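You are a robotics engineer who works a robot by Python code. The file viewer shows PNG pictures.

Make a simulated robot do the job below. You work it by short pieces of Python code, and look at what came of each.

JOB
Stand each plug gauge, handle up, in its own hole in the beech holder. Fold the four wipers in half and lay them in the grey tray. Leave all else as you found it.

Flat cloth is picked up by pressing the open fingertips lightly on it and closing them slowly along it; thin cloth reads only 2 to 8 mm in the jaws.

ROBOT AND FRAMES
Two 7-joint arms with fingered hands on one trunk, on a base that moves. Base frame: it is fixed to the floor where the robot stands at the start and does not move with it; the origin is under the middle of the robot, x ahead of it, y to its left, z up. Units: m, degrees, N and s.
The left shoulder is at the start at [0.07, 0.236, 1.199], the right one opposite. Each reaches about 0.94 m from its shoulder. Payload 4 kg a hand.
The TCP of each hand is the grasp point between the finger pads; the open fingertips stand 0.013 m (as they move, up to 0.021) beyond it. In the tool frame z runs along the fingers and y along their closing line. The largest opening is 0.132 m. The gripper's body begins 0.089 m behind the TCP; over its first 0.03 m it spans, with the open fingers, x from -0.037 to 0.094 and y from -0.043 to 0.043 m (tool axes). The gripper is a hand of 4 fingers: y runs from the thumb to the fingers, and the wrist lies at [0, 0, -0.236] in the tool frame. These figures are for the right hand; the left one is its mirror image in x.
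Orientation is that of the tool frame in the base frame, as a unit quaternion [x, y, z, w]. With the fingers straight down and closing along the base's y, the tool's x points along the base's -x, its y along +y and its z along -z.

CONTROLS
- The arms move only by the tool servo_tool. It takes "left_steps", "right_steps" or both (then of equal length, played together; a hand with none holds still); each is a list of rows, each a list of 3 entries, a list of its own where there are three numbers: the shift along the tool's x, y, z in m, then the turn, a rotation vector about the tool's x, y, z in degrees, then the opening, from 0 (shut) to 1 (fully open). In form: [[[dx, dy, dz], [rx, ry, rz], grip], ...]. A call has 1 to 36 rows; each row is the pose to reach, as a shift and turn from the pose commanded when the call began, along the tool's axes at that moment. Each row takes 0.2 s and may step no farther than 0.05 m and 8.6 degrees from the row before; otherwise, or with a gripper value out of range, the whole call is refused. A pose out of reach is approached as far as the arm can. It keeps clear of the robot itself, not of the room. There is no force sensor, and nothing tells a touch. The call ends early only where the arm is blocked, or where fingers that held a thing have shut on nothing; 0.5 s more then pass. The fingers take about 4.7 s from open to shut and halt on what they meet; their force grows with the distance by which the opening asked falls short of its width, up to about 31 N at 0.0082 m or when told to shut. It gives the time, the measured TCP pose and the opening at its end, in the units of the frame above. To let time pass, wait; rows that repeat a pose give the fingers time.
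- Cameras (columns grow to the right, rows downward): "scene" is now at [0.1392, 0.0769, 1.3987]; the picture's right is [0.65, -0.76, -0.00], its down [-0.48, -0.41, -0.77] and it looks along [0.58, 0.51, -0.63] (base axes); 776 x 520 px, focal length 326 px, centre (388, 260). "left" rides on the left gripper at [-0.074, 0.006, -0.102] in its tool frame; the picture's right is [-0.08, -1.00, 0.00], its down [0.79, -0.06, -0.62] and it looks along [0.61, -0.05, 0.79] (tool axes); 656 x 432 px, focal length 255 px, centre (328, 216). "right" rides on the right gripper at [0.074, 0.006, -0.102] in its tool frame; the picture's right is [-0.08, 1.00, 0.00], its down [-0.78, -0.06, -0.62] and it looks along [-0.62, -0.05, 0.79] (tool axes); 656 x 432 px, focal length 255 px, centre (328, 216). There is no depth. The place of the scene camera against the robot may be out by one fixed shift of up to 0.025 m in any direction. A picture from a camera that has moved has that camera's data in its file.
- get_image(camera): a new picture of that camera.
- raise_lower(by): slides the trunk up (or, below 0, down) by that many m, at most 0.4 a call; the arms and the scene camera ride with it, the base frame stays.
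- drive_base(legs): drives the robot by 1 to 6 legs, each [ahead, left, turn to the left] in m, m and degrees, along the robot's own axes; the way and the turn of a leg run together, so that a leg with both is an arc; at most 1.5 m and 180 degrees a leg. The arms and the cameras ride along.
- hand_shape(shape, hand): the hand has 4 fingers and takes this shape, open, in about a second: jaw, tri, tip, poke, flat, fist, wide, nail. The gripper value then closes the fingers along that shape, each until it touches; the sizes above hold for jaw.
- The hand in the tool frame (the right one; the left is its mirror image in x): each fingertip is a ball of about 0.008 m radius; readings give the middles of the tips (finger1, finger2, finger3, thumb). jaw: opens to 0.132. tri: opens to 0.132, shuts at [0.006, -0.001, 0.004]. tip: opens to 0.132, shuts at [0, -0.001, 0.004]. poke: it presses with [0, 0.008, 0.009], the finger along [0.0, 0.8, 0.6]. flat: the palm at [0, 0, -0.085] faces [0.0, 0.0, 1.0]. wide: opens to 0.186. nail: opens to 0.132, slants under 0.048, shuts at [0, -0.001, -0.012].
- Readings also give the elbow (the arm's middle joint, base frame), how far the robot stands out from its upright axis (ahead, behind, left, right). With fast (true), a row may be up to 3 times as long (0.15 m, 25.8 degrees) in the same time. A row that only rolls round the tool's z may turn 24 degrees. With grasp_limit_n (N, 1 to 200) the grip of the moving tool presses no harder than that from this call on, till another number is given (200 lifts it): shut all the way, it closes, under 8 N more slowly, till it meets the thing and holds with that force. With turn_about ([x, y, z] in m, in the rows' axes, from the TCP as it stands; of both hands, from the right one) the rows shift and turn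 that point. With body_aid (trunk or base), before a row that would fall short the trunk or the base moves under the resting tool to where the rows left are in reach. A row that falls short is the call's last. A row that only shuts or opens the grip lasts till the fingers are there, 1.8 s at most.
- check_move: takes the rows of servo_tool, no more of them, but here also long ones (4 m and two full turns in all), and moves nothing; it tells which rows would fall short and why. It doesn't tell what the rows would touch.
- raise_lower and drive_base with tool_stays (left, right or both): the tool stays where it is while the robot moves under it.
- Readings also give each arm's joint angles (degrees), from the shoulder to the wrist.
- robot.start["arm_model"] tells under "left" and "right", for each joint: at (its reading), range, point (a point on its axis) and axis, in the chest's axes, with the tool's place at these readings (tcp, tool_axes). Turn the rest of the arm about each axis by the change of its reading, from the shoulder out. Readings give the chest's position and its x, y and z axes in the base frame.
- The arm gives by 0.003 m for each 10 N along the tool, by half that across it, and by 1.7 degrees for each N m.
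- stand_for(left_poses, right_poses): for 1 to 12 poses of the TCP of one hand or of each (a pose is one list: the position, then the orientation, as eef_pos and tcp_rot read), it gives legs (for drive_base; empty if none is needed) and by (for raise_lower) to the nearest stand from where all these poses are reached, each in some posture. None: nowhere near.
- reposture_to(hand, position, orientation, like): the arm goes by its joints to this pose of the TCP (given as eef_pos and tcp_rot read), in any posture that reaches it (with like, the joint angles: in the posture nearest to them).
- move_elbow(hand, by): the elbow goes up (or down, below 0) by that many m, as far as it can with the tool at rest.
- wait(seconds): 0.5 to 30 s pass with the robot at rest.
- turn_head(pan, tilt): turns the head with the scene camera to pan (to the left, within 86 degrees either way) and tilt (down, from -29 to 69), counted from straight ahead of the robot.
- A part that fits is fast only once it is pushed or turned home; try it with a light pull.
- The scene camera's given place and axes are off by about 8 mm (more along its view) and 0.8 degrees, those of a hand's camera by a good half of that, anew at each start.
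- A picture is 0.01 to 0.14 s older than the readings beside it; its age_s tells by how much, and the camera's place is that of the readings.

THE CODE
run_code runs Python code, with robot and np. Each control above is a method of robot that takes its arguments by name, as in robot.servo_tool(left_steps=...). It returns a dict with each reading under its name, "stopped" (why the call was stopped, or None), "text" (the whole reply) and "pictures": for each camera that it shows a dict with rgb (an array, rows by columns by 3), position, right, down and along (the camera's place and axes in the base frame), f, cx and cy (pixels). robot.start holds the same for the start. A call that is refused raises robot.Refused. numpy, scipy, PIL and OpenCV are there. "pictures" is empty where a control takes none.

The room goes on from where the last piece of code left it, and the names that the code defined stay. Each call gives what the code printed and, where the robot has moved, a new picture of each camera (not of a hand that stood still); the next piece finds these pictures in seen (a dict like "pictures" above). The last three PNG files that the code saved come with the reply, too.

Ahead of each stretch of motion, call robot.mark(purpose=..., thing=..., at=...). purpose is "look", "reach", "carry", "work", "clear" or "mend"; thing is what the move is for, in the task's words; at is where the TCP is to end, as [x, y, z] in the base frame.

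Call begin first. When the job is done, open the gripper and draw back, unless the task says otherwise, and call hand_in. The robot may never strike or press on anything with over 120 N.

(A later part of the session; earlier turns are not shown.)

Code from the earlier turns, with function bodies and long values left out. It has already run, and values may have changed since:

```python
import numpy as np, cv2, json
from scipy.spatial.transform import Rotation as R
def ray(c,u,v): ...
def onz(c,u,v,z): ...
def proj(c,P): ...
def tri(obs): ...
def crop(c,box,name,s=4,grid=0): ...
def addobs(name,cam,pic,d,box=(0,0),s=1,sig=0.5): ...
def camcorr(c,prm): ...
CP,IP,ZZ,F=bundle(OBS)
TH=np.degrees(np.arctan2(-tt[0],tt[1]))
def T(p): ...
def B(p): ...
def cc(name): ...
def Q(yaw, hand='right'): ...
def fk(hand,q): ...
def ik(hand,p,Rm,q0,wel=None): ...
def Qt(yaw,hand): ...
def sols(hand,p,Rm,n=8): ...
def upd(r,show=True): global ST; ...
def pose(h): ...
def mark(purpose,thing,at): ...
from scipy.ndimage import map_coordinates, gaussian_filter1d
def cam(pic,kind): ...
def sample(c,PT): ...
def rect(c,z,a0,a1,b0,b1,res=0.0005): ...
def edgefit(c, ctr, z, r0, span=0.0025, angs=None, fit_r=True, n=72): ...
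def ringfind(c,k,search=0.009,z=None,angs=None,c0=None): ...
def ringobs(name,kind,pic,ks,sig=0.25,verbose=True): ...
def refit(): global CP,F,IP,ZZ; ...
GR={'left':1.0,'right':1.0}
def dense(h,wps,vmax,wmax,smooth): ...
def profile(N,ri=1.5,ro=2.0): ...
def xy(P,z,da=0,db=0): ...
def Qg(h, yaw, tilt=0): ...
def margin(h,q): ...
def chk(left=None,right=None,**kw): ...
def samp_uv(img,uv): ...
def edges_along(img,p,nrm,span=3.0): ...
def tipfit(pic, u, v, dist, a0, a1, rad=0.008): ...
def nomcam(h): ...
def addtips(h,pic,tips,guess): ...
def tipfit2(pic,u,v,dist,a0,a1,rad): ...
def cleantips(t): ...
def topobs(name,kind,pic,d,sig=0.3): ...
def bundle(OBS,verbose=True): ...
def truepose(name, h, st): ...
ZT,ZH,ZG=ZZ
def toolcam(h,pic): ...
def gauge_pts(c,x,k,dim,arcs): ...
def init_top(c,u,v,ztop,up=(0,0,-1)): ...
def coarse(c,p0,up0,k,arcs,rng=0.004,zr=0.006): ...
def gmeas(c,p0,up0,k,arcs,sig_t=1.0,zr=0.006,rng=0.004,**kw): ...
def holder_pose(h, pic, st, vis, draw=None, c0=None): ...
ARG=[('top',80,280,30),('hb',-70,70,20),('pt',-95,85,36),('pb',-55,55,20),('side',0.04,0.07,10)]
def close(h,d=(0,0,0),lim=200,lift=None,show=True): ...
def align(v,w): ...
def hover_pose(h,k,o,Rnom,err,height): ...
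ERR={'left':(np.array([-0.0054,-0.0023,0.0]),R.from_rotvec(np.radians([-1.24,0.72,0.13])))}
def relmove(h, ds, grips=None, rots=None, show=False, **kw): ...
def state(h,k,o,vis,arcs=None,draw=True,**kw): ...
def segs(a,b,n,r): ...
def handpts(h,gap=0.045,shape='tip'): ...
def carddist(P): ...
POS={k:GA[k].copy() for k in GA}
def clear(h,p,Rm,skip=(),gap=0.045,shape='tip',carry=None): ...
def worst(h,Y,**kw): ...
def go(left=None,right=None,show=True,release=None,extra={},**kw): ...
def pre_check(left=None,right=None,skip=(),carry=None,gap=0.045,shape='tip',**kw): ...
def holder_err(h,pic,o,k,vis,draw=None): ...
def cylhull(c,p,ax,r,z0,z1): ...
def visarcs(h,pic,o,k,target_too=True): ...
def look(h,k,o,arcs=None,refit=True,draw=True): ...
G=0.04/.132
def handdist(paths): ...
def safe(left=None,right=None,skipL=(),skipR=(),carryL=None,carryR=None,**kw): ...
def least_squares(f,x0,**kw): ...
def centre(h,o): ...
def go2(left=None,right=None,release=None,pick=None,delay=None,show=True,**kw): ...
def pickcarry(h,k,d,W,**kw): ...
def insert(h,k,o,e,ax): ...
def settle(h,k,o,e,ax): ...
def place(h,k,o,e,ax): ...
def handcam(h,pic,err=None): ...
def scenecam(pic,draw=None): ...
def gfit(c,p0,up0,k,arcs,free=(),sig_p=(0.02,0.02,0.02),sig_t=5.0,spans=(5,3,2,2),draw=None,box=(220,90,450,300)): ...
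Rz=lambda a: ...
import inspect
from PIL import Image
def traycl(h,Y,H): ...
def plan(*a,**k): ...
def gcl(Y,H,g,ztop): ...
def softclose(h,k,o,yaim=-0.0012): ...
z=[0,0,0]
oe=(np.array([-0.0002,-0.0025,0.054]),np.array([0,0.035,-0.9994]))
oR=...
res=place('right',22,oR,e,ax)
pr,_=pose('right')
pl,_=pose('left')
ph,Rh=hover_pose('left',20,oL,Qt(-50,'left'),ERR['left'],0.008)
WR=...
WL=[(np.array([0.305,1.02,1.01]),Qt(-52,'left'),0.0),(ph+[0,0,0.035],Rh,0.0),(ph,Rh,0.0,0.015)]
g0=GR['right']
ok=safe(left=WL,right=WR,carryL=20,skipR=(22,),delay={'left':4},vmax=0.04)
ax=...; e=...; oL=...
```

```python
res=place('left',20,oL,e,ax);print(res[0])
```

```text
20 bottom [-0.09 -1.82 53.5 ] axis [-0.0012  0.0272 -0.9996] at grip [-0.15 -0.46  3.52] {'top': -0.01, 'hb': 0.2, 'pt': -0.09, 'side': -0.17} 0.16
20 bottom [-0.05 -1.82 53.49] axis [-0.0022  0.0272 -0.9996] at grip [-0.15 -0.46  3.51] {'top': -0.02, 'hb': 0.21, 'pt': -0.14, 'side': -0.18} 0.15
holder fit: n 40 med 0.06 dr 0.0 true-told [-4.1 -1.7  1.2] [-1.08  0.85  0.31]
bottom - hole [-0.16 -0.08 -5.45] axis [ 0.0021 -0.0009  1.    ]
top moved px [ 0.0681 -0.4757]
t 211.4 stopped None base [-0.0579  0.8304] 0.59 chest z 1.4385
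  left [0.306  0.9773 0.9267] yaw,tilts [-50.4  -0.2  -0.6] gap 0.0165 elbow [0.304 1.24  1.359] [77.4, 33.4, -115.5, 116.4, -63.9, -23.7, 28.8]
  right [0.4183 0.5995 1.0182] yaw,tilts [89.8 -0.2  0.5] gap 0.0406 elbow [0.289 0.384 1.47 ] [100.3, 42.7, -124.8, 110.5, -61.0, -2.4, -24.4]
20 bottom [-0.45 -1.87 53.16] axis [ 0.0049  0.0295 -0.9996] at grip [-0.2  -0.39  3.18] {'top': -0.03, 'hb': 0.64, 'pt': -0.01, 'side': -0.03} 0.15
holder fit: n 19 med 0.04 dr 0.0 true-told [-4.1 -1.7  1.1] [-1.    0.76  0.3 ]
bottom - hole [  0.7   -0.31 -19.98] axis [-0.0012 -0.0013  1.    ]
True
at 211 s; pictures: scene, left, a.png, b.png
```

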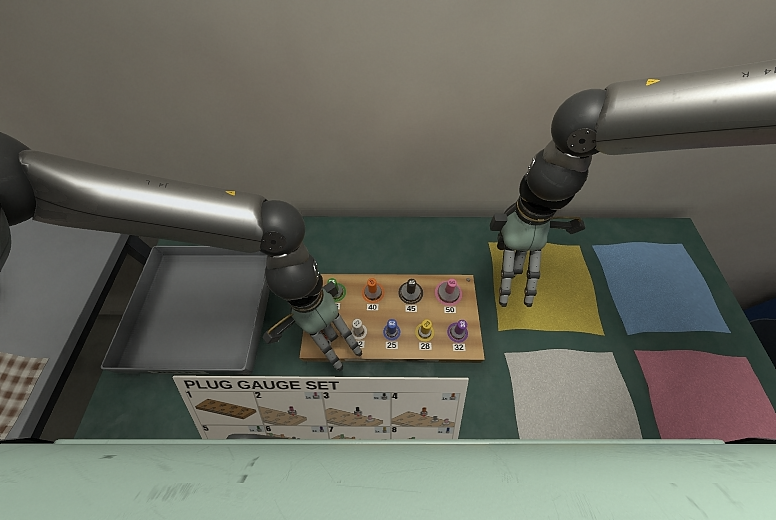

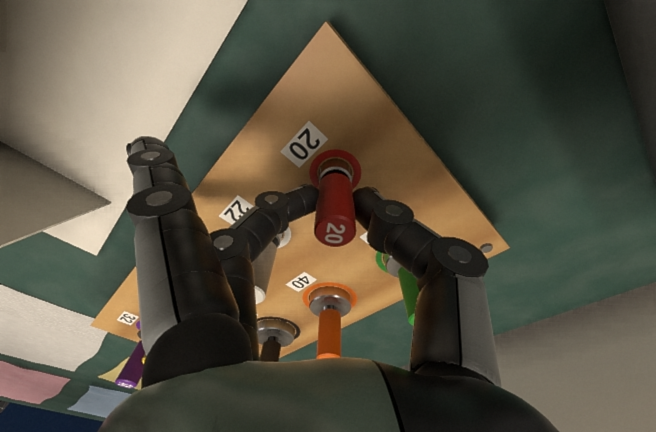

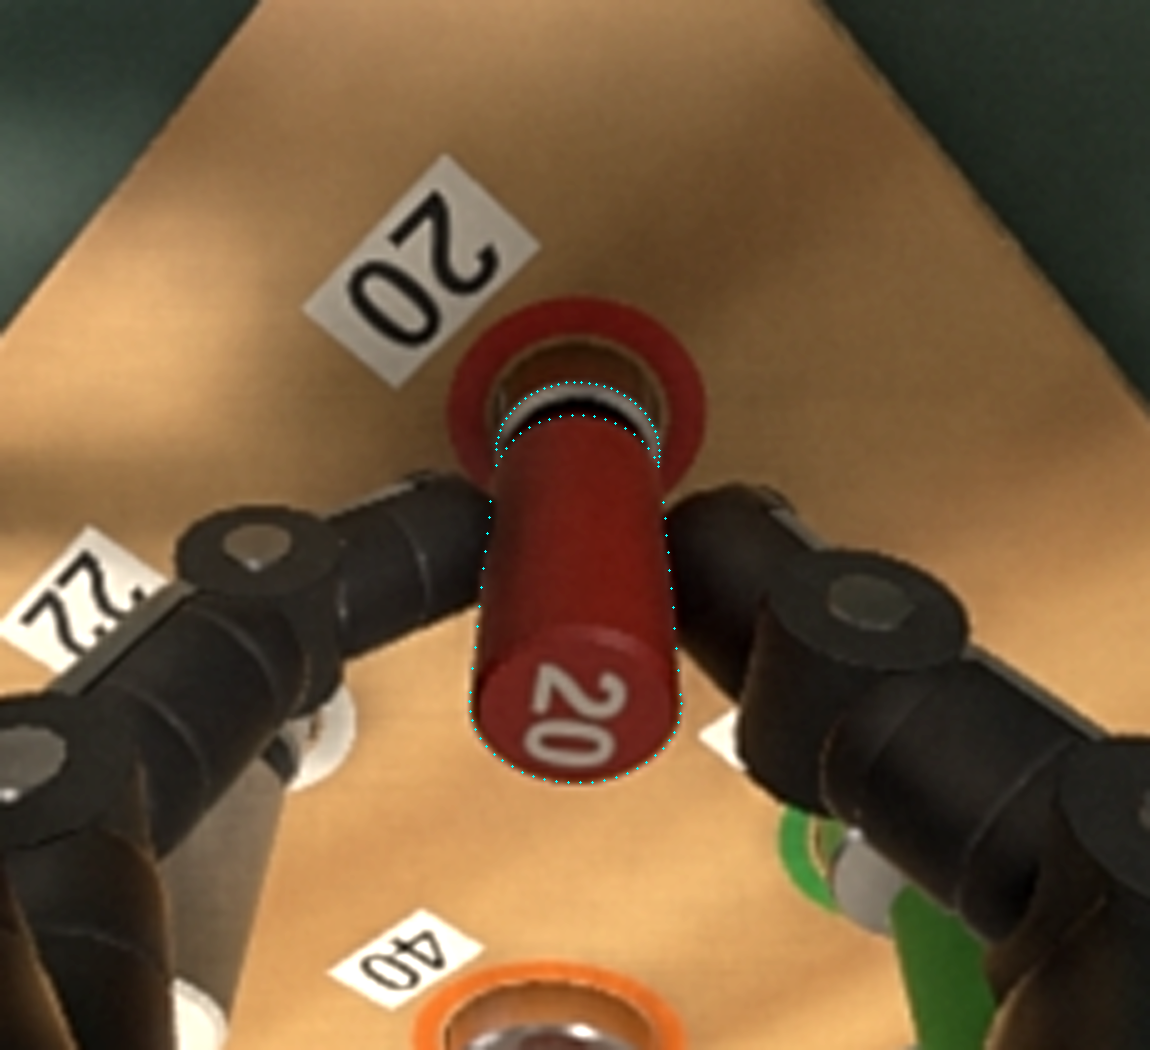

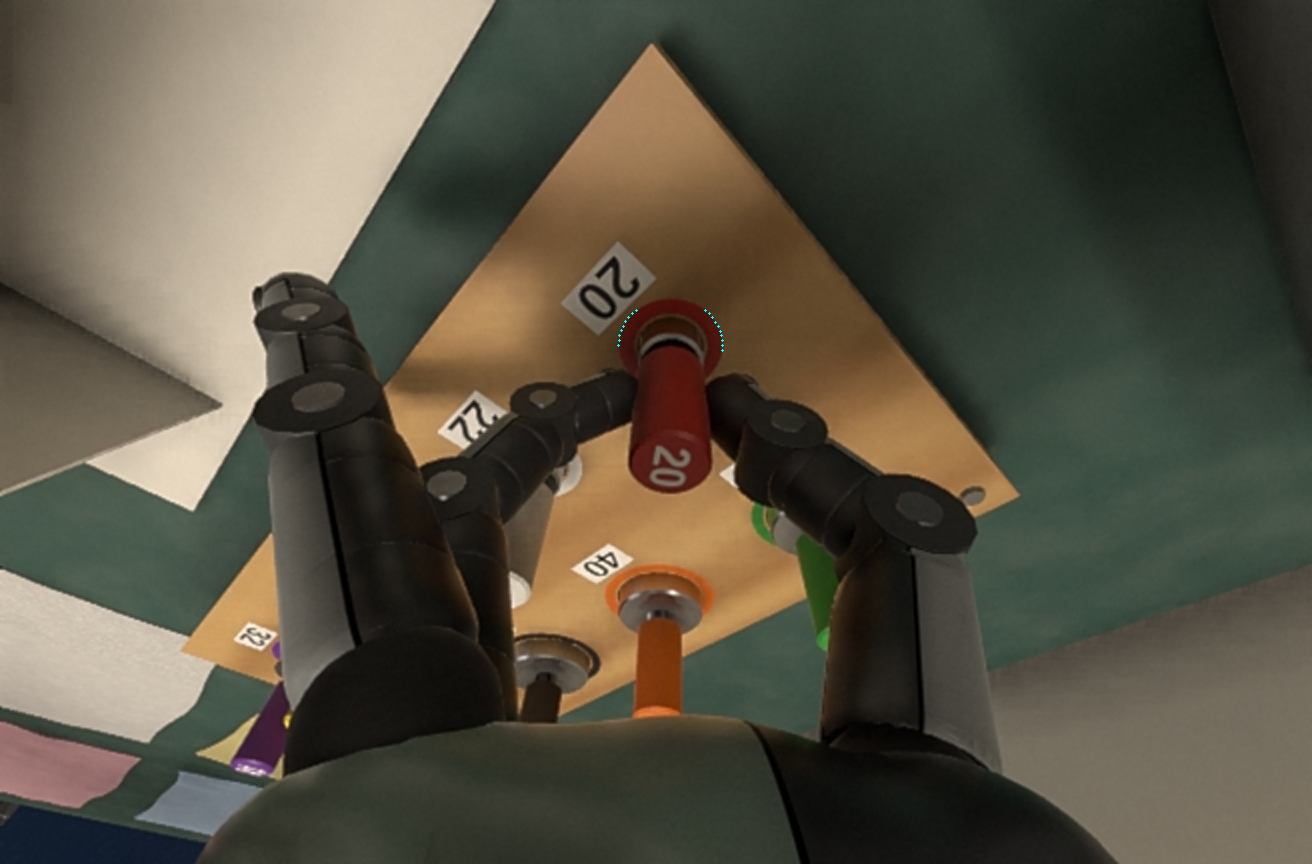

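```python
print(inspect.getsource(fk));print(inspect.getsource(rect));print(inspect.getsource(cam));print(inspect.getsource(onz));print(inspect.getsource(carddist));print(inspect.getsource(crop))
for k_,v in F.items():
    try: print(k_,T(v).round(4))
    except Exception as ex: print(k_,v)
pic=robot.get_image(camera='scene')['pictures']['scene'];c=cam(pic,'scene')
im=rect(c,ZT+0.002,0.0,0.65,0.0,1.5,0.001)
print(type(im))
(im if isinstance(im,Image.Image) else Image.fromarray(im)).save('a.png')
```

```text
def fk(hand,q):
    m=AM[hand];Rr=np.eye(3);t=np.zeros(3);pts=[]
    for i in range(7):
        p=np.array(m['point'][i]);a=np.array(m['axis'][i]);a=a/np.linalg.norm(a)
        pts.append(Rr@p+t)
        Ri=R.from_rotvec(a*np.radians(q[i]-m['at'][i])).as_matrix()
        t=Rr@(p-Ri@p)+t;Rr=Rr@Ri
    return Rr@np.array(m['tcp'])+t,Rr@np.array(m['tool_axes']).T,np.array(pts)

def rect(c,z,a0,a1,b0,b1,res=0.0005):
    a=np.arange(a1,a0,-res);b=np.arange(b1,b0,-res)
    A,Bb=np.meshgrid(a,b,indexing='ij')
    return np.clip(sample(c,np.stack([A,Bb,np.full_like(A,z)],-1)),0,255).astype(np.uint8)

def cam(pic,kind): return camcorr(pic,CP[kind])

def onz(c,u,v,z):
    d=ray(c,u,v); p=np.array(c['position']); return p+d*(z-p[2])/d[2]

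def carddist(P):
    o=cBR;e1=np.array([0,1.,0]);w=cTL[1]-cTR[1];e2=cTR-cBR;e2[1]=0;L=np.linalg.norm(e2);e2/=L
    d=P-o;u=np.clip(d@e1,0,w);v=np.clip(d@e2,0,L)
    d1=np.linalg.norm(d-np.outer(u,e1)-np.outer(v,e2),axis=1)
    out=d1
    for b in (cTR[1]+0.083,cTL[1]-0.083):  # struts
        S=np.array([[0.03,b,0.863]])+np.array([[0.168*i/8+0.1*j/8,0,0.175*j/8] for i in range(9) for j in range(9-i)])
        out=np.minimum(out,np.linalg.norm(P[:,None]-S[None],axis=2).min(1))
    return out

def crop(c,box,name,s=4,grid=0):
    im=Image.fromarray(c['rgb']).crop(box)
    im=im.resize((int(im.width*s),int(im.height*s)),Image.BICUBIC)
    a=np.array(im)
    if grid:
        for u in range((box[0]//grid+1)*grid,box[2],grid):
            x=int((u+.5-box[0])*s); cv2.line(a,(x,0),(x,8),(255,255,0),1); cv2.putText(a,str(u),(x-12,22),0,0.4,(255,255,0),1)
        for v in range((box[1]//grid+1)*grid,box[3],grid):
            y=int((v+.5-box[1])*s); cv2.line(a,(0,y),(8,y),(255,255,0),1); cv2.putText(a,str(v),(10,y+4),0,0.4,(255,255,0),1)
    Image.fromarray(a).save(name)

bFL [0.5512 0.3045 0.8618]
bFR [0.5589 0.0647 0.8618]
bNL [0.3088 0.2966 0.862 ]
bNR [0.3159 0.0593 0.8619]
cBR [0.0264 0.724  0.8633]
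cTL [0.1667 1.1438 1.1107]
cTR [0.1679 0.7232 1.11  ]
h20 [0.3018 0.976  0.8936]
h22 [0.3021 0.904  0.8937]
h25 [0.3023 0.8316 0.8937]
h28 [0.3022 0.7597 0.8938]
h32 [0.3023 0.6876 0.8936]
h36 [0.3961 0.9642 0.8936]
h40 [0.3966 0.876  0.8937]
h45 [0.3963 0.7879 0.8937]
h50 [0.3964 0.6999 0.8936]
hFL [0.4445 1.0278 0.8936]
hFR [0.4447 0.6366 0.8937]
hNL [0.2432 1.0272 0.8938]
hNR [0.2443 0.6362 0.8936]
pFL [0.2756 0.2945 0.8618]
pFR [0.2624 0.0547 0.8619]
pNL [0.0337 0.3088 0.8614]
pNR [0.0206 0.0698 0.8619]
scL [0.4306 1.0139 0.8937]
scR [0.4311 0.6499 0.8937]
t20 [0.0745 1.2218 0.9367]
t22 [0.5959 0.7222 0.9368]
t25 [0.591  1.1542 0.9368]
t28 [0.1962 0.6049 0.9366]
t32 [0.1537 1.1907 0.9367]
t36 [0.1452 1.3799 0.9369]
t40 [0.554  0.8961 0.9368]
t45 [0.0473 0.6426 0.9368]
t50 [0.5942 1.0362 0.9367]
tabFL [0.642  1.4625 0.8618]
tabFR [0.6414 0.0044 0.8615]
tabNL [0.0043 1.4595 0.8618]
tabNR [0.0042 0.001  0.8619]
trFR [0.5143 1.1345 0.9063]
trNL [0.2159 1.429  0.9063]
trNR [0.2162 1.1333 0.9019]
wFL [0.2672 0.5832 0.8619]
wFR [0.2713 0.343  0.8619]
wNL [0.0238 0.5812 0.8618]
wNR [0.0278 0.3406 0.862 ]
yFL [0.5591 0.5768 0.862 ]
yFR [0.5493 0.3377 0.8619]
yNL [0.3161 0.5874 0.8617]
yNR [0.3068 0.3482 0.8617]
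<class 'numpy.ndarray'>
at 211 s; pictures: a.png
```

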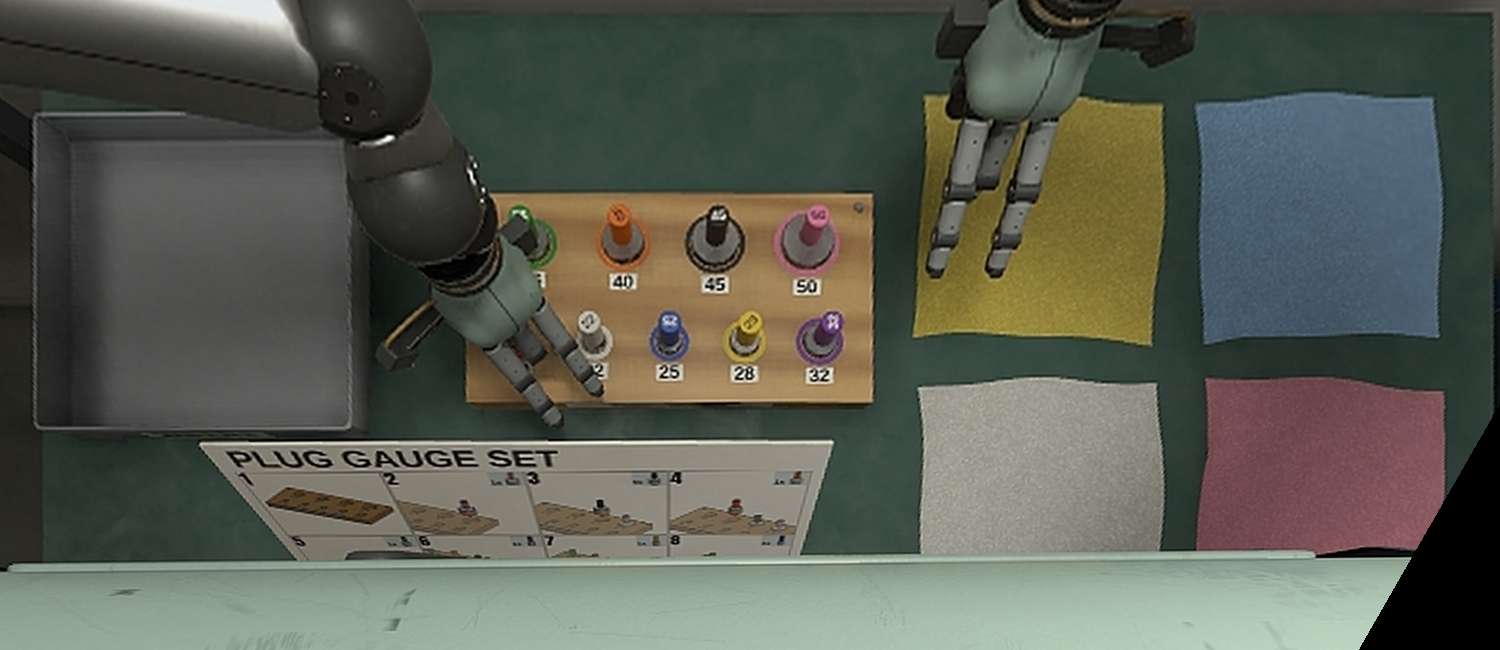

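```python
ch=T(ST['chest position']);print(ch)
for h in ('left','right'):
    pp,RR,pts=fk(h,ST[h+'_joint angles']);print(h,pp,pose(h)[0]-ch)
WP={}
for n_ in 'ybwp':
    c4={s:T(F[n_+s]) for s in ('FL','FR','NL','NR')}
    L=(c4['FL']+c4['NL'])/2;Rr=(c4['FR']+c4['NR'])/2;u=(L-Rr)/np.linalg.norm(L-Rr)
    WP[n_]=((L+Rr)/2,np.degrees(np.arctan2(-u[0],u[1])));print(n_,WP[n_])
def Qc(h,yaw=0,pitch=0):
    # cloth pose: fingers toward the robot, cameras outward; pitch>0: wrist leans toward the robot
    return R.from_euler('z',yaw,degrees=True)*R.from_euler('y',-pitch,degrees=True)*Qt(-90 if h=='left' else 90,h)
print(Qc('left',0,25).apply([0,0,1]))
def tst(stand,cen,pitch=0,s=0.075):
    out=[]
    for h,sg in (('left',1),('right',-1)):
        p=np.array(cen)+[0,sg*s,0]
        q,e,el=ik(h,p-np.array(stand),Qc(h,0,pitch).as_matrix(),np.array([80,35,-115,110,-62,-10,-20.]))
        out.append((h[0],round(e,1),q.round(0).tolist(),(el+stand).round(2).tolist()))
    print(stand,cen,pitch);[print('   ',o_) for o_ in out]
for a0 in (-0.055,):
    tst((a0,0.62,1.439),(0.433,0.463,0.875))
    tst((a0,0.62,1.439),(0.148,0.463,0.875))
    tst((a0,0.62,1.439),(0.148,0.463,1.02))
    tst((a0,0.42,1.439),(0.433,0.182,0.875))
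    tst((a0,0.42,1.439),(0.148,0.182,0.875))
    tst((a0,0.42,1.439),(0.148,0.182,1.02))
    tst((a0,1.04,1.439),(0.48,1.281,0.98))
    tst((a0,1.04,1.439),(0.40,1.281,0.885),25)
    tst((a0,1.04,1.439),(0.25,1.281,0.98))
    tst((a0,1.04,1.439),(0.33,1.281,0.885),-25)
    tst((a0,1.04,1.439),(0.26,1.281,0.885),25)
```

```text
[-0.0518  0.8319  1.4385]
left [ 0.3593  0.1396 -0.5091] [ 0.3577  0.1454 -0.5118]
right [ 0.4664 -0.2394 -0.418 ] [ 0.4701 -0.2324 -0.4203]
y (array([0.4329, 0.4625, 0.8619]), np.float64(-2.2850507750563196))
b (array([0.4337, 0.1813, 0.8619]), np.float64(1.78048764423743))
w (array([0.1475, 0.462 , 0.8619]), np.float64(0.9737256198277106))
p (array([0.1481, 0.1819, 0.8617]), np.float64(-3.14610335984231))
[ 0.4226  0.     -0.9063]
(-0.055, 0.62, 1.439) (0.433, 0.463, 0.875) 0
    ('l', np.float64(0.0), [67.0, -9.0, -104.0, 53.0, -68.0, -12.0, -28.0], [0.32, 0.77, 1.3])
    ('r', np.float64(0.0), [69.0, 38.0, -104.0, 86.0, -61.0, -15.0, -43.0], [0.28, 0.19, 1.33])
(-0.055, 0.62, 1.439) (0.148, 0.463, 0.875) 0
    ('l', np.float64(0.0), [63.0, -11.0, -119.0, 100.0, -71.0, -30.0, 23.0], [0.3, 0.76, 1.27])
    ('r', np.float64(0.0), [38.0, 58.0, -95.0, 128.0, -61.0, -51.0, -33.0], [0.14, 0.1, 1.27])
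(-0.055, 0.62, 1.439) (0.148, 0.463, 1.02) 0
    ('l', np.float64(0.0), [93.0, -18.0, -113.0, 120.0, -67.0, -9.0, 46.0], [0.33, 0.72, 1.45])
    ('r', np.float64(40.4), [64.0, 56.0, -99.0, 144.0, -84.0, -29.0, -3.0], [0.21, 0.11, 1.34])
(-0.055, 0.42, 1.439) (0.433, 0.182, 0.875) 0
    ('l', np.float64(0.0), [37.0, -21.0, -39.0, 39.0, -47.0, -77.0, -91.0], [0.22, 0.51, 1.2])
    ('r', np.float64(0.0), [66.0, 47.0, -100.0, 85.0, -61.0, -14.0, -54.0], [0.25, -0.05, 1.33])
(-0.055, 0.42, 1.439) (0.148, 0.182, 0.875) 0
    ('l', np.float64(0.0), [56.0, -20.0, -113.0, 83.0, -76.0, -30.0, 16.0], [0.27, 0.5, 1.26])
    ('r', np.float64(0.0), [15.0, 74.0, -71.0, 127.0, -50.0, -44.0, -57.0], [0.05, -0.14, 1.32])
(-0.055, 0.42, 1.439) (0.148, 0.182, 1.02) 0
    ('l', np.float64(3.1), [77.0, -23.0, -103.0, 103.0, -84.0, -13.0, 36.0], [0.31, 0.49, 1.37])
    ('r', np.float64(29.5), [1.0, 77.0, -30.0, 144.0, -84.0, -28.0, -34.0], [0.04, -0.15, 1.35])
(-0.055, 1.04, 1.439) (0.48, 1.281, 0.98) 0
    ('l', np.float64(0.0), [87.0, 46.0, -112.0, 88.0, -65.0, -1.0, -48.0], [0.27, 1.5, 1.41])
    ('r', np.float64(13.2), [62.0, -23.0, -54.0, 28.0, -80.0, -52.0, -54.0], [0.29, 0.96, 1.31])
(-0.055, 1.04, 1.439) (0.4, 1.281, 0.885) 25
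    ('l', np.float64(0.0), [20.0, 63.0, -59.0, 109.0, -32.0, -44.0, -81.0], [0.09, 1.57, 1.28])
    ('r', np.float64(0.0), [32.0, -7.0, -74.0, 72.0, -28.0, -79.0, -78.0], [0.2, 0.87, 1.15])
(-0.055, 1.04, 1.439) (0.25, 1.281, 0.98) 0
    ('l', np.float64(0.0), [72.0, 73.0, -104.0, 131.0, -69.0, -24.0, -35.0], [0.14, 1.6, 1.39])
    ('r', np.float64(0.0), [84.0, -21.0, -112.0, 88.0, -70.0, -5.0, 20.0], [0.32, 0.95, 1.39])
(-0.055, 1.04, 1.439) (0.33, 1.281, 0.885) -25
    ('l', np.float64(0.0), [77.0, 40.0, -121.0, 81.0, -68.0, 13.0, -49.0], [0.28, 1.47, 1.36])
    ('r', np.float64(26.8), [68.0, -23.0, -117.0, 41.0, -69.0, 23.0, -21.0], [0.29, 0.96, 1.31])
(-0.055, 1.04, 1.439) (0.26, 1.281, 0.885) 25
    ('l', np.float64(0.0), [3.0, 76.0, -68.0, 125.0, 1.0, -48.0, -96.0], [0.03, 1.6, 1.33])
    ('r', np.float64(0.0), [25.0, -3.0, -88.0, 88.0, -18.0, -91.0, -74.0], [0.16, 0.85, 1.13])
at 211 s; pictures: none, as the robot has not moved
```

```python
print({k:v for k,v in robot.start.items() if k in('stands out','chest position','robot x, y, heading')})
import glob,os
fs=sorted(glob.glob('*.png'),key=os.path.getmtime);print(fs)
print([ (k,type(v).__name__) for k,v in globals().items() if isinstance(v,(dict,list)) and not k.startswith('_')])
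Image.fromarray(robot.start['pictures']['scene']['rgb']).resize((1552,1040),Image.BICUBIC).save('a.png')
for nm,h in (('b.png','left'),('c.png','right')):
    if h in robot.start['pictures']: Image.fromarray(robot.start['pictures'][h]['rgb']).save(nm)
```

```text
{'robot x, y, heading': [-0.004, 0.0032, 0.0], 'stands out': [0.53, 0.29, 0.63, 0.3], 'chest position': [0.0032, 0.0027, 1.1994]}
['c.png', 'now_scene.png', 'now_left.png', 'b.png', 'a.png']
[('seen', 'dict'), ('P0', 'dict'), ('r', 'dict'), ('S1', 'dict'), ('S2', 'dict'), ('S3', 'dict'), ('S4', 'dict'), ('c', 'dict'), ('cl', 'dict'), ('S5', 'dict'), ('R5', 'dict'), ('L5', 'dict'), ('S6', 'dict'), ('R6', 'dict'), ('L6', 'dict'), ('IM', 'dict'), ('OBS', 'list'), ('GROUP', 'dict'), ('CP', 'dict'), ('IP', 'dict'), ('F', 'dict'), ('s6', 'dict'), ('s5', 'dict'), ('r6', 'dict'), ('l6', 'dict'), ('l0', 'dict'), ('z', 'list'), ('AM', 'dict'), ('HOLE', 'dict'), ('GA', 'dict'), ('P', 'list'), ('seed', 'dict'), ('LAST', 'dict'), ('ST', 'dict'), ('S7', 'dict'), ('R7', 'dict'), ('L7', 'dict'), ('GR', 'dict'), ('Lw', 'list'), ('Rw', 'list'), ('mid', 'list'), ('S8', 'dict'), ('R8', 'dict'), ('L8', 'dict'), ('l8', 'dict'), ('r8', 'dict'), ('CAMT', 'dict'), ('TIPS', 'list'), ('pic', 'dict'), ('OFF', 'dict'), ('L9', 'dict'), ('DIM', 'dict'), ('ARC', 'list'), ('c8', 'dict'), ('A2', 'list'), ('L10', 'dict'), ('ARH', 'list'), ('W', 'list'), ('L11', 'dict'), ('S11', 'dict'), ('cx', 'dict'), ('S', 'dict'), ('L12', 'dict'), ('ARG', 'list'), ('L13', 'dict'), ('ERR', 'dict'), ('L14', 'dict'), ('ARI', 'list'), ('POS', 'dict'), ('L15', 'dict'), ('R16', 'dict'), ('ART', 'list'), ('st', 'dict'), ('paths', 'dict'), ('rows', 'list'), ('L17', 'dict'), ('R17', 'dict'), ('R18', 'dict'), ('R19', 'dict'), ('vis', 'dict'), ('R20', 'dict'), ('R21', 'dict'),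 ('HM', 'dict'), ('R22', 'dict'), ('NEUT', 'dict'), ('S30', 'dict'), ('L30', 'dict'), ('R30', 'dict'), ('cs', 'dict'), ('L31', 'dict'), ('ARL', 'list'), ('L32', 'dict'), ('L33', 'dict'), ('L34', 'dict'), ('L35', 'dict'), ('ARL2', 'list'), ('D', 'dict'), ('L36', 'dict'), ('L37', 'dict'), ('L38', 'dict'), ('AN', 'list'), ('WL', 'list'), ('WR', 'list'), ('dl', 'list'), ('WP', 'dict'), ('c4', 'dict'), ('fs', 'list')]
at 211 s; pictures: a.png, b.png, c.png
```

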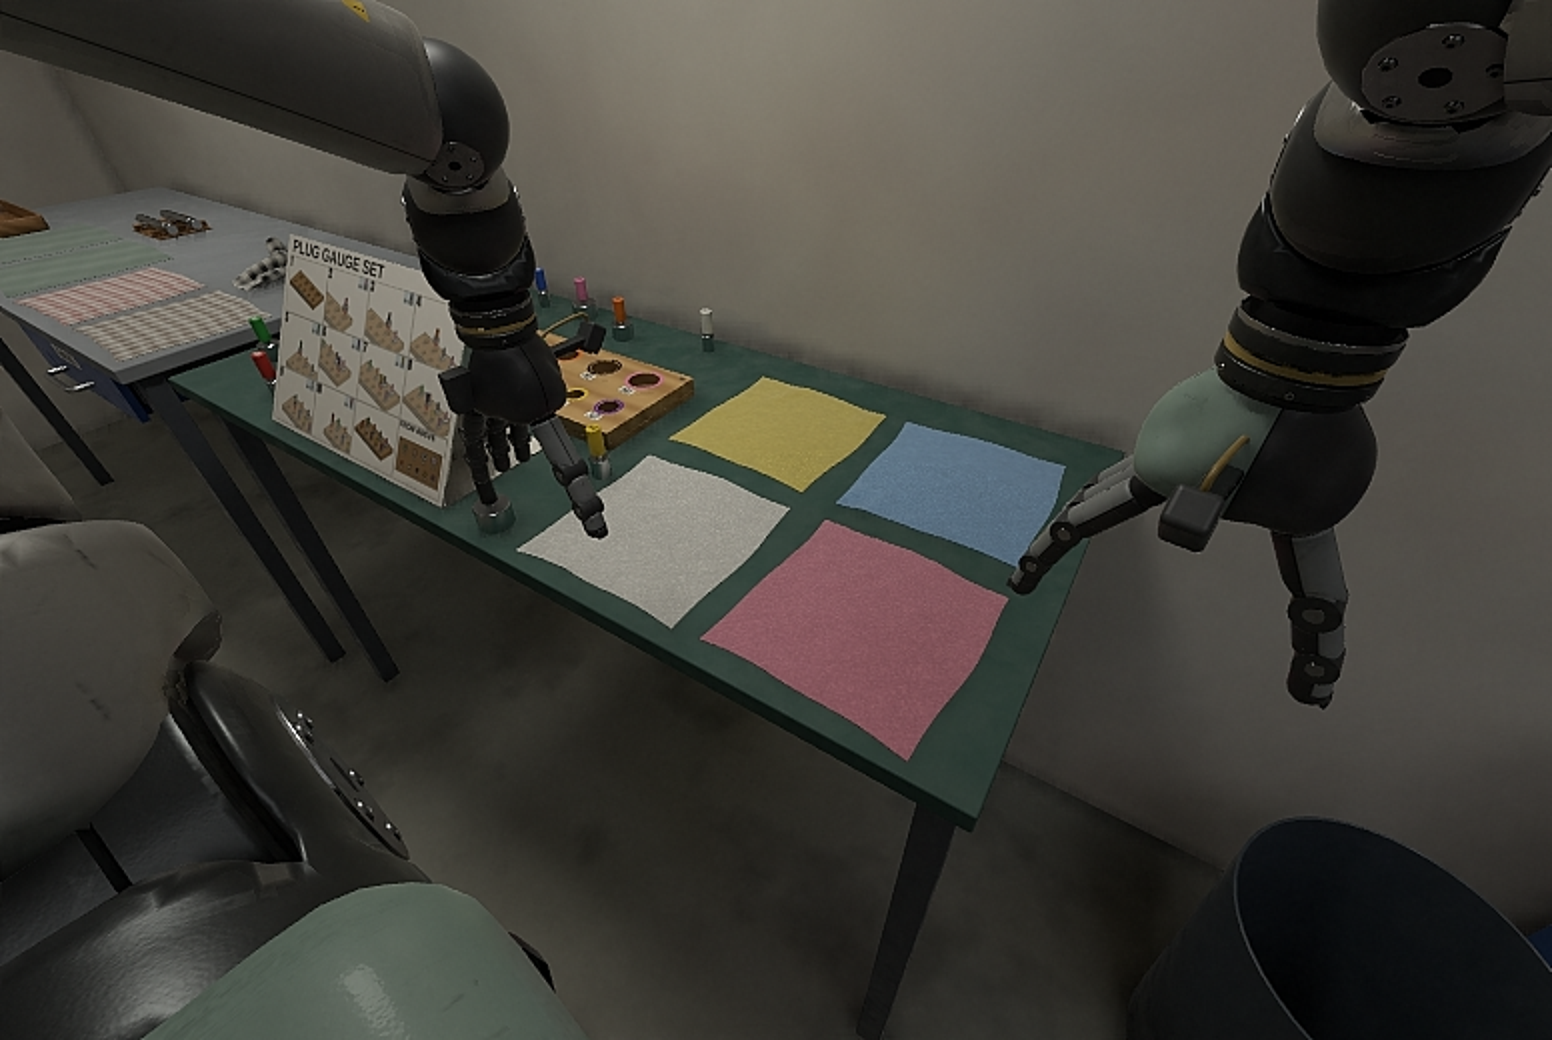

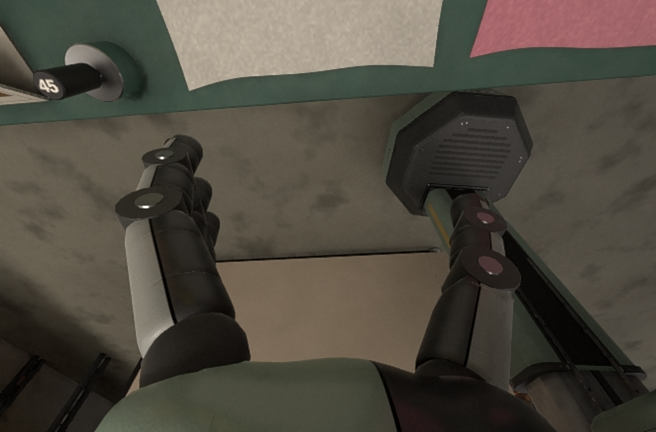

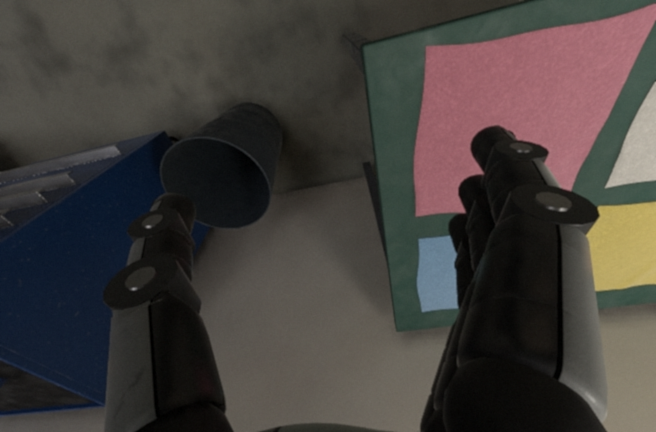

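```python
c0=cam(robot.start['pictures']['scene'],'scene')
for nm,uv in (('NR foot',(435,518)),('NL foot',(194,340)),('grey foot',(168,330))): print(nm,T(onz(c0,*uv,0.0)).round(3))
def tst(stand,th,cen,pitch=0,s=0.075):
    out=[];Ri=R.from_euler('z',-th,degrees=True);stand=np.array(stand)
    for h,sg in (('left',1),('right',-1)):
        p=np.array(cen)+[0,sg*s,0]
        q,e,el=ik(h,Ri.apply(p-stand),(Ri*Qc(h,0,pitch)).as_matrix(),np.array([80,35,-115,110,-62,-10,-20.]),wel=0.0)
        out.append((h[0],float(round(e,1)),q.round(0).tolist(),(Ri.inv().apply(el)+stand).round(2).tolist()))
    print(stand,th,cen,pitch);[print('   ',o_) for o_ in out]
a0=-0.10
tst((a0,0.60,1.439),0,(0.433,0.463,0.875))
tst((a0,0.60,1.439),0,(0.40,0.463,1.09))
tst((a0,0.60,1.439),0,(0.148,0.463,0.875))
tst((a0,0.60,1.439),0,(0.2,0.463,1.0))
tst((a0,0.42,1.439),-15,(0.433,0.182,0.875))
tst((a0,0.42,1.439),-15,(0.148,0.182,0.875))
tst((a0,0.42,1.439),-15,(0.2,0.182,1.0))
for th in (15,):
  tst((a0,1.04,1.439),th,(0.48,1.281,0.98))
  tst((a0,1.04,1.439),th,(0.40,1.281,0.885),20)
  tst((a0,1.04,1.439),th,(0.25,1.281,0.98))
  tst((a0,1.04,1.439),th,(0.33,1.281,0.885),-20)
```

```text
NR foot [0.043 0.038 0.   ]
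NL foot [0.04  1.424 0.   ]
grey foot [0.004 1.603 0.   ]
[-0.1    0.6    1.439] 0 (0.433, 0.463, 0.875) 0
    ('l', 0.0, [83.0, -19.0, -147.0, 55.0, -38.0, 22.0, -2.0], [0.29, 0.71, 1.38])
    ('r', 0.0, [90.0, 18.0, -147.0, 81.0, -34.0, 8.0, -23.0], [0.3, 0.27, 1.42])
[-0.1    0.6    1.439] 0 (0.4, 0.463, 1.09) 0
    ('l', 0.0, [91.0, 0.0, -98.0, 80.0, -82.0, 3.0, -10.0], [0.31, 0.8, 1.44])
    ('r', 0.0, [92.0, 42.0, -99.0, 105.0, -82.0, -1.0, -27.0], [0.25, 0.15, 1.44])
[-0.1    0.6    1.439] 0 (0.148, 0.463, 0.875) 0
    ('l', 0.0, [87.0, -23.0, -140.0, 103.0, -42.0, -13.0, 32.0], [0.28, 0.68, 1.4])
    ('r', 0.0, [82.0, 32.0, -147.0, 125.0, -37.0, -36.0, -12.0], [0.26, 0.19, 1.37])
[-0.1    0.6    1.439] 0 (0.2, 0.463, 1.0) 0
    ('l', 0.0, [92.0, -6.0, -116.0, 112.0, -64.0, -8.0, 26.0], [0.31, 0.77, 1.44])
    ('r', 0.0, [94.0, 45.0, -127.0, 137.0, -63.0, -22.0, -4.0], [0.23, 0.14, 1.44])
[-0.1    0.42   1.439] -15 (0.433, 0.182, 0.875) 0
    ('l', 0.0, [84.0, -14.0, -147.0, 55.0, -37.0, 22.0, 9.0], [0.32, 0.45, 1.38])
    ('r', 0.0, [86.0, 7.0, -147.0, 62.0, -35.0, 20.0, -37.0], [0.23, 0.06, 1.39])
[-0.1    0.42   1.439] -15 (0.148, 0.182, 0.875) 0
    ('l', 0.0, [85.0, -23.0, -138.0, 95.0, -44.0, -8.0, 42.0], [0.28, 0.4, 1.39])
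    ('r', 0.0, [88.0, 35.0, -147.0, 118.0, -36.0, -25.0, -35.0], [0.14, -0.08, 1.4])
[-0.1    0.42   1.439] -15 (0.2, 0.182, 1.0) 0
    ('l', 0.0, [92.0, -7.0, -116.0, 105.0, -64.0, -5.0, 36.0], [0.34, 0.47, 1.44])
    ('r', 0.0, [94.0, 47.0, -122.0, 126.0, -64.0, -15.0, -30.0], [0.09, -0.12, 1.44])
[-0.1    1.04   1.439] 15 (0.48, 1.281, 0.98) 0
    ('l', 0.0, [93.0, 10.0, -134.0, 59.0, -52.0, 23.0, -48.0], [0.23, 1.41, 1.44])
    ('r', 0.0, [93.0, -10.0, -137.0, 56.0, -49.0, 27.0, -0.0], [0.33, 0.99, 1.43])
[-0.1    1.04   1.439] 15 (0.4, 1.281, 0.885) 20
    ('l', 0.0, [91.0, 21.0, -147.0, 91.0, -21.0, -16.0, -38.0], [0.19, 1.47, 1.42])
    ('r', 0.0, [88.0, -19.0, -147.0, 76.0, -43.0, -7.0, 26.0], [0.3, 1.04, 1.4])
[-0.1    1.04   1.439] 15 (0.25, 1.281, 0.98) 0
    ('l', 0.0, [93.0, 42.0, -124.0, 115.0, -60.0, -11.0, -35.0], [0.12, 1.56, 1.44])
    ('r', 0.0, [92.0, -7.0, -120.0, 97.0, -59.0, -1.0, 28.0], [0.34, 0.98, 1.44])
[-0.1    1.04   1.439] 15 (0.33, 1.281, 0.885) -20
    ('l', 0.0, [86.0, 7.0, -147.0, 65.0, -48.0, 33.0, -42.0], [0.23, 1.4, 1.39])
    ('r', 0.0, [85.0, -14.0, -147.0, 60.0, -31.0, 39.0, 14.0], [0.32, 1.01, 1.38])
at 211 s; pictures: none, as the robot has not moved
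```

```python
pl,_=pose('left');pr,_=pose('right')
WL=[(pl+[0,0,0.055],None,G,0.025),(np.array([0.35,0.90,1.018]),Qt(-68,'left'),G),(np.array([0.445,0.755,1.018]),Qc('left'),G)]
WR=[(np.array([0.445,0.595,1.018]),Qc('right'),G)]
g0=GR['left'];GR['left']=G
ok=safe(left=WL,right=WR,skipL=(20,));GR['left']=g0
def base():
    x,y,hd=ST['robot x, y, heading'];return T([x,y,0])[:2],hd-TH
def drive(a,b,th,show=True,**kw):
    p,hd=base();d=Rz(-hd).apply([a-p[0],b-p[1],0]) if hasattr(Rz(0),'apply') else Rz(-hd)@np.array([a-p[0],b-p[1],0])
    dt=np.radians(th-hd)
    if abs(dt)>1e-3:   # a leg with a turn is an arc: ahead/left are measured along the turning axes
        c_,s_=np.sin(dt)/dt,(1-np.cos(dt))/dt
        d=np.r_[np.linalg.solve([[c_,-s_],[s_,c_]],d[:2]),0]
    r=robot.drive_base(legs=[[float(d[0]),float(d[1]),float(th-hd)]],**kw);return upd(r,show)
if ok:
    mark('clear','plug gauge 20',[0.445,0.755,1.018])
    go(left=WL,right=WR,release=('left',G))
    mark('reach','yellow wiper',[0.41,0.538,1.018])
    for h in ('left','right'):
        upd(robot.hand_shape(shape='jaw',hand=h),False);GR[h]=1.0
    drive(-0.095,0.615,base()[1])
```

```text
rows 10 every row is in reach {'left': {22: 21}, 'right': {}} hands 66.0
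t 215.2 stopped None base [-0.0579  0.8304] 0.59 chest z 1.4402
  left [0.4458 0.7557 1.0175] yaw,tilts [-89.8  -0.1   0.1] gap 0.0406 elbow [0.354 1.007 1.435] [91.2, -6.1, -112.9, 75.8, -67.9, 6.3, -7.4]
  right [0.4447 0.5948 1.0182] yaw,tilts [90.2  0.3 -0.4] gap 0.0406 elbow [0.298 0.396 1.471] [99.9, 40.2, -124.6, 104.3, -61.3, 0.5, -27.7]
t 219.4 stopped None base [-0.0919  0.6108] 0.59 chest z 1.4401
  left [0.4071 0.5358 1.0171] yaw,tilts [-89.7  -0.2   0.2] gap 0.1314 elbow [0.316 0.788 1.435] [91.1, -6.1, -112.9, 75.9, -67.9, 6.2, -7.3]
  right [0.4073 0.3753 1.0182] yaw,tilts [90.2  0.2 -0.2] gap 0.1318 elbow [0.261 0.178 1.471] [99.9, 40.3, -124.5, 104.4, -61.3, 0.5, -27.6]
at 219 s; pictures: scene, right, left
```

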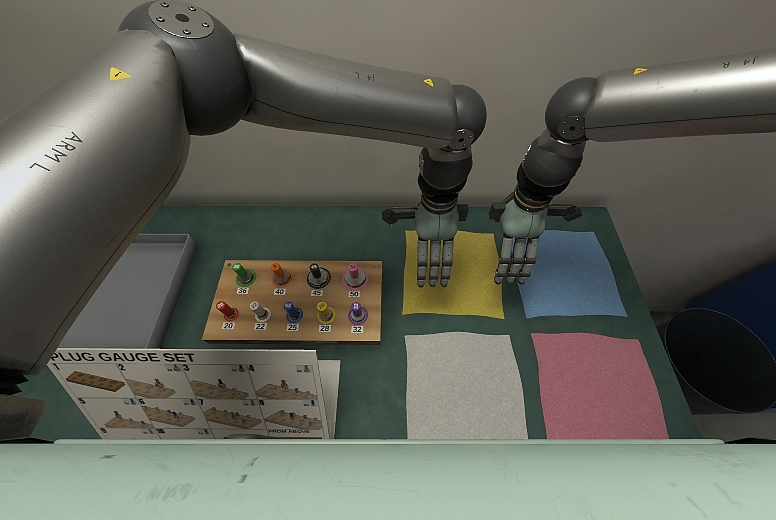

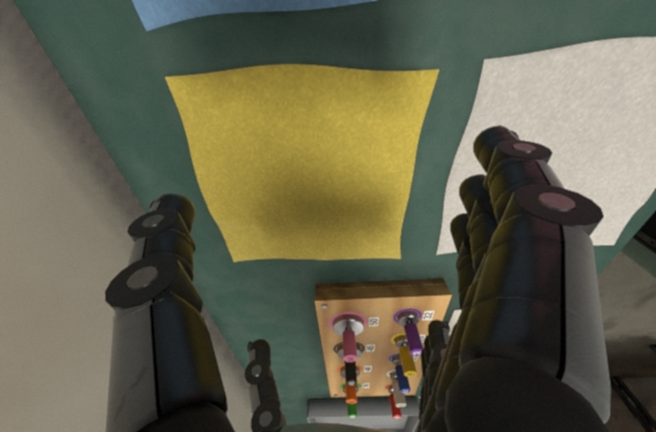

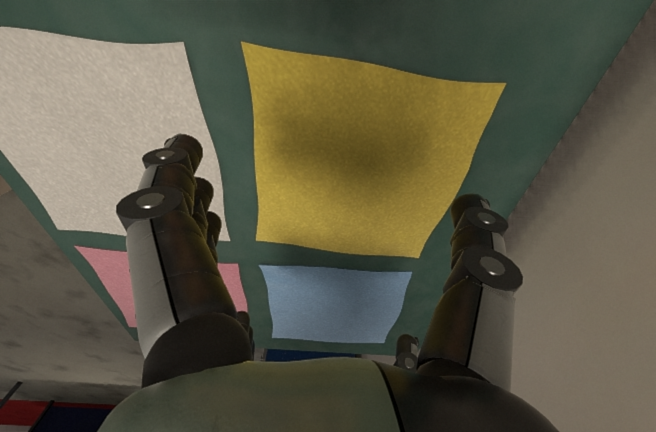

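```python
def clothmask(rgb,uv0,S=3,thr=None):
    img=cv2.resize(rgb,None,fx=S,fy=S,interpolation=cv2.INTER_CUBIC).astype(float)
    img=cv2.GaussianBlur(img,(0,0),1.5)
    return img
def corners(c,n_,names=('FL','FR','NR','NL'),draw=None):
    # sub-pixel corners of a flat wiper: two short edge lines met at each corner
    P={s:F[n_+s] for s in ('FL','FR','NR','NL')};order=['FL','FR','NR','NL'];out={}
    img=cv2.GaussianBlur(c['rgb'].astype(float),(0,0),0.7);H_,W_=img.shape[:2]
    for i,s in enumerate(order):
        if s not in names: continue
        p=P[s];e1=P[order[(i+1)%4]]-p;e2=P[order[(i-1)%4]]-p;e1/=np.linalg.norm(e1);e2/=np.linalg.norm(e2)
        best=(-1,None);ts=np.linspace(0.003,0.028,9)[:,None]
        def sc(da,db):
            q=p+e1*da+e2*db
            ins=np.r_[q+ts*e1+0.003*e2,q+ts*e2+0.003*e1];outs=np.r_[q+ts*e1-0.003*e2,q+ts*e2-0.003*e1]
            ui,uo=proj(c,ins)-0.5,proj(c,outs)-0.5
            if min(ui.min(),uo.min())<1 or max(ui[:,0].max(),uo[:,0].max())>W_-2 or max(ui[:,1].max(),uo[:,1].max())>H_-2: return -1
            gv=lambda u:np.stack([map_coordinates(img[...,j],[u[:,1],u[:,0]],order=1) for j in range(3)],1)
            d=gv(ui).sum(1)-gv(uo).sum(1)
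            return min(np.clip(d[:9],-50,120).mean(),np.clip(d[9:],-50,120).mean())
        g=np.arange(-0.012,0.0121,0.002);Sx=np.array([[sc(a,b) for b in g] for a in g])
        if Sx.max()<30: continue
        w=np.clip(Sx-0.8*Sx.max(),0,None);q=p+e1*(w.sum(1)@g/w.sum())+e2*(w.sum(0)@g/w.sum())
        L=[]
        for e in (e1,e2):
            Q=q+np.linspace(0.004,0.026,12)[:,None]*e;uv=proj(c,Q);t=proj(c,Q+e*1e-4)-uv;t/=np.linalg.norm(t,axis=1)[:,None];n=np.stack([t[:,1],-t[:,0]],1)
            ed,ok,gg=edges_along(c['rgb'],uv,n,3.5);ed=ed[ok>0]
            if len(ed)<6: break
            vx,vy,x0,y0=cv2.fitLine(ed.astype(np.float32),cv2.DIST_HUBER,0,0.01,0.01).ravel();L.append(np.cross([x0,y0,1],[x0+vx,y0+vy,1]))
        if len(L)==2:
            x=np.cross(L[0],L[1]);out[s]=x[:2]/x[2]
    return out
def clotherr(h,n_,pic=None,names=('FL','FR','NR','NL')):
    pic=pic or robot.get_image(camera=h)['pictures'][h]
    cs_=corners(handcam(h,pic),n_,names);Pw=np.array([F[n_+s] for s in cs_]);uv=np.array(list(cs_.values()))
    x0=np.r_[ERR[h][0],ERR[h][1].as_rotvec()]
    def f(x): return np.r_[(proj(handcam(h,pic,(x[:3],R.from_rotvec(x[3:]))),Pw)-uv).ravel()/0.5,(x[:3]-x0[:3])/[0.005,0.005,0.0015],(x[3:]-x0[3:])/np.radians(0.7)]
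    s=least_squares(f,x0,loss='soft_l1',x_scale=0.001);x=s.x
    print(h,list(cs_),'true-told',(x[:3]*1000).round(1),np.degrees(x[3:]).round(2),'res px',(s.fun[:uv.size]*0.5).round(1))
    ERR[h]=(x[:3],R.from_rotvec(x[3:]))
for h in ('left','right'): clotherr(h,'y')
pic=robot.get_image(camera='scene')['pictures']['scene'];c=cam(pic,'scene');S40=pic
for n_ in 'ybwp':
    cs_=corners(c,n_);print(n_,{s:((T(onz(c,*v,ZT))-T(F[n_+s]))[:2]*1000).round(1).tolist() for s,v in cs_.items()})
print(ST['left_fingertips'],ST['right_fingertips'])
```

```text
left ['FL', 'FR', 'NR', 'NL'] true-told [-3.7 -3.7  0.2] [-0.5   1.45  0.02] res px [ 0.1 -0.2 -0.3 -0.2 -0.3  0.   0.2  0.3]
right ['FL', 'FR', 'NR', 'NL'] true-told [ 1.6  3.7 -1.9] [-0.59 -0.47  0.01] res px [-0.6 -0.   0.3  0.4  0.1 -0.3 -0.3 -0.2]
y {'FL': [-4.3, -0.8], 'FR': [-1.5, -0.2], 'NR': [-2.1, -0.1], 'NL': [-1.5, -0.7]}
b {'FR': [-4.3, 1.0], 'NR': [-1.6, -0.0], 'NL': [-2.5, -0.4]}
w {'FL': [-2.1, -0.5], 'FR': [-3.8, 0.3]}
p {'FL': [-3.0, -0.6], 'FR': [-2.0, -0.4]}
[[-0.0225, 0.0741, 0.0049], [-0.0005, 0.074, 0.0049], [0.0229, 0.0739, 0.0051], [0.0, -0.0757, 0.0027]] [[0.0234, 0.0735, 0.0051], [0.0, 0.074, 0.0046], [-0.0233, 0.0735, 0.005], [0.0007, -0.0758, 0.0039]]
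at 219 s; pictures: none, as the robot has not moved
```

```python
SP=0.075;GC=0.056/.132
def pinchpose(h,n_,z):
    cen,yw=WP[n_];sg=1 if h=='left' else -1
    Rt=Qc(h,yw,-1.5)                      # thumb tip is a little shorter: lean so that it touches too
    tip=xy(cen,z)+R.from_euler('z',yw,degrees=True).apply([0.0015,sg*SP,0])   # where the middle between the tips goes
    pt=tip-Rt.apply([0,-0.001,0.0043])
    return pt-ERR[h][0],ERR[h][1].inv()*Rt
print(Qc('left',0,-1.5).apply([0,-0.036,0.0035]),Qc('left',0,-1.5).apply([0,0.036,0.005]))
def pinchway(n_,press=0.0012):
    W={}
    for h in ('left','right'):
        p1,R1=pinchpose(h,n_,ZT+0.008-press)
        W[h]=[(p1+[0,0,0.03],R1,GC),(p1+[0,0,0.008],R1,GC,0.012),(p1,R1,GC,0.004)]
    return W
W=pinchway('y');print(W['left'][-1][0],W['right'][-1][0])
st,paths=plan(left=W['left'],right=W['right']);print(len(st['left_steps']),robot.check_move(**st)['text'])
```

```text
[ 0.0359  0.     -0.0044] [-0.0361 -0.     -0.0041]
[0.4401 0.5411 0.8728] [0.4288 0.3838 0.8749]
15 every row is in reach
left fingertips at the last pose, as now bent (base frame): [[0.711, 0.732, 0.868], [0.714, 0.709, 0.868], [0.716, 0.687, 0.868], [0.863, 0.725, 0.87]]
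right fingertips at the last pose, as now bent (base frame): [[0.728, 0.529, 0.873], [0.725, 0.552, 0.873], [0.723, 0.575, 0.873], [0.874, 0.568, 0.869]]
at 219 s; pictures: scene
```

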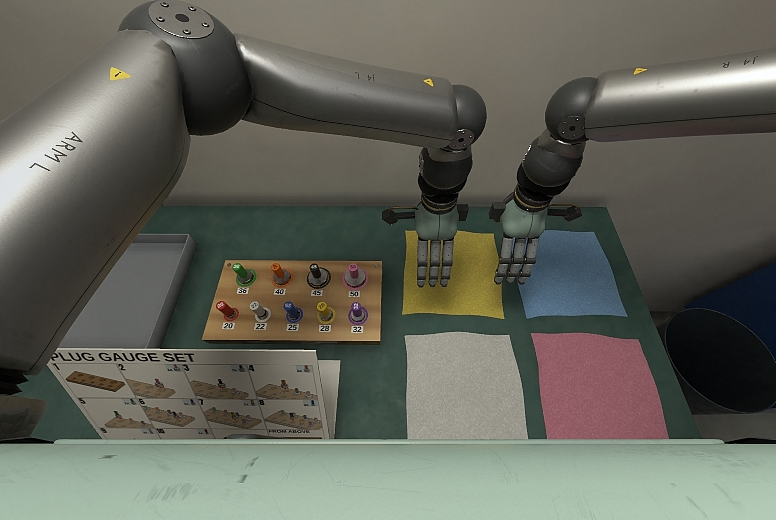

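```python
GR['left']=GR['right']=GC
for h in W: W[h][0]=W[h][0]+(0.011,)
st,paths=plan(left=W['left'],right=W['right']);print(len(st['left_steps']),((paths['left'][:,2]-W['left'][-1][0][2])*1000).round(0))
mark('reach','yellow wiper',W['left'][-1][0])
r=robot.servo_tool(**st);upd(r)
for h in W: print(h,((pose(h)[0]-W[h][-1][0])*1000).round(1),r[h+'_fingertips'])
```

```text
17 [140. 130. 120. 110. 100.  90.  80.  71.  61.  51.  41.  31.  20.  10.   5.   1.  -0.]
t 223.2 stopped None base [-0.0919  0.611 ] 0.59 chest z 1.4411
  left [0.4416 0.5411 0.8782] yaw,tilts [-92.3  -0.3   0.5] gap 0.0558 elbow [0.282 0.732 1.333] [73.8, -16.1, -123.4, 43.9, -58.8, 8.0, -26.0]
  right [0.4286 0.3845 0.877 ] yaw,tilts [87.7  1.6  0.3] gap 0.0554 elbow [0.284 0.227 1.371] [80.3, 31.0, -123.5, 80.6, -51.5, -1.1, -35.7]
left [ 1.4 -0.   5.4] [[-0.0223, 0.0363, 0.0055], [0.0005, 0.036, 0.0052], [0.0229, 0.0354, 0.0048], [-0.0001, -0.0368, 0.0029]]
right [-0.2  0.7  2.1] [[0.0234, 0.0356, 0.0051], [0.0, 0.0357, 0.0043], [-0.0227, 0.0366, 0.0041], [-0.0002, -0.0377, 0.004]]
at 223 s; pictures: scene, right, left
```

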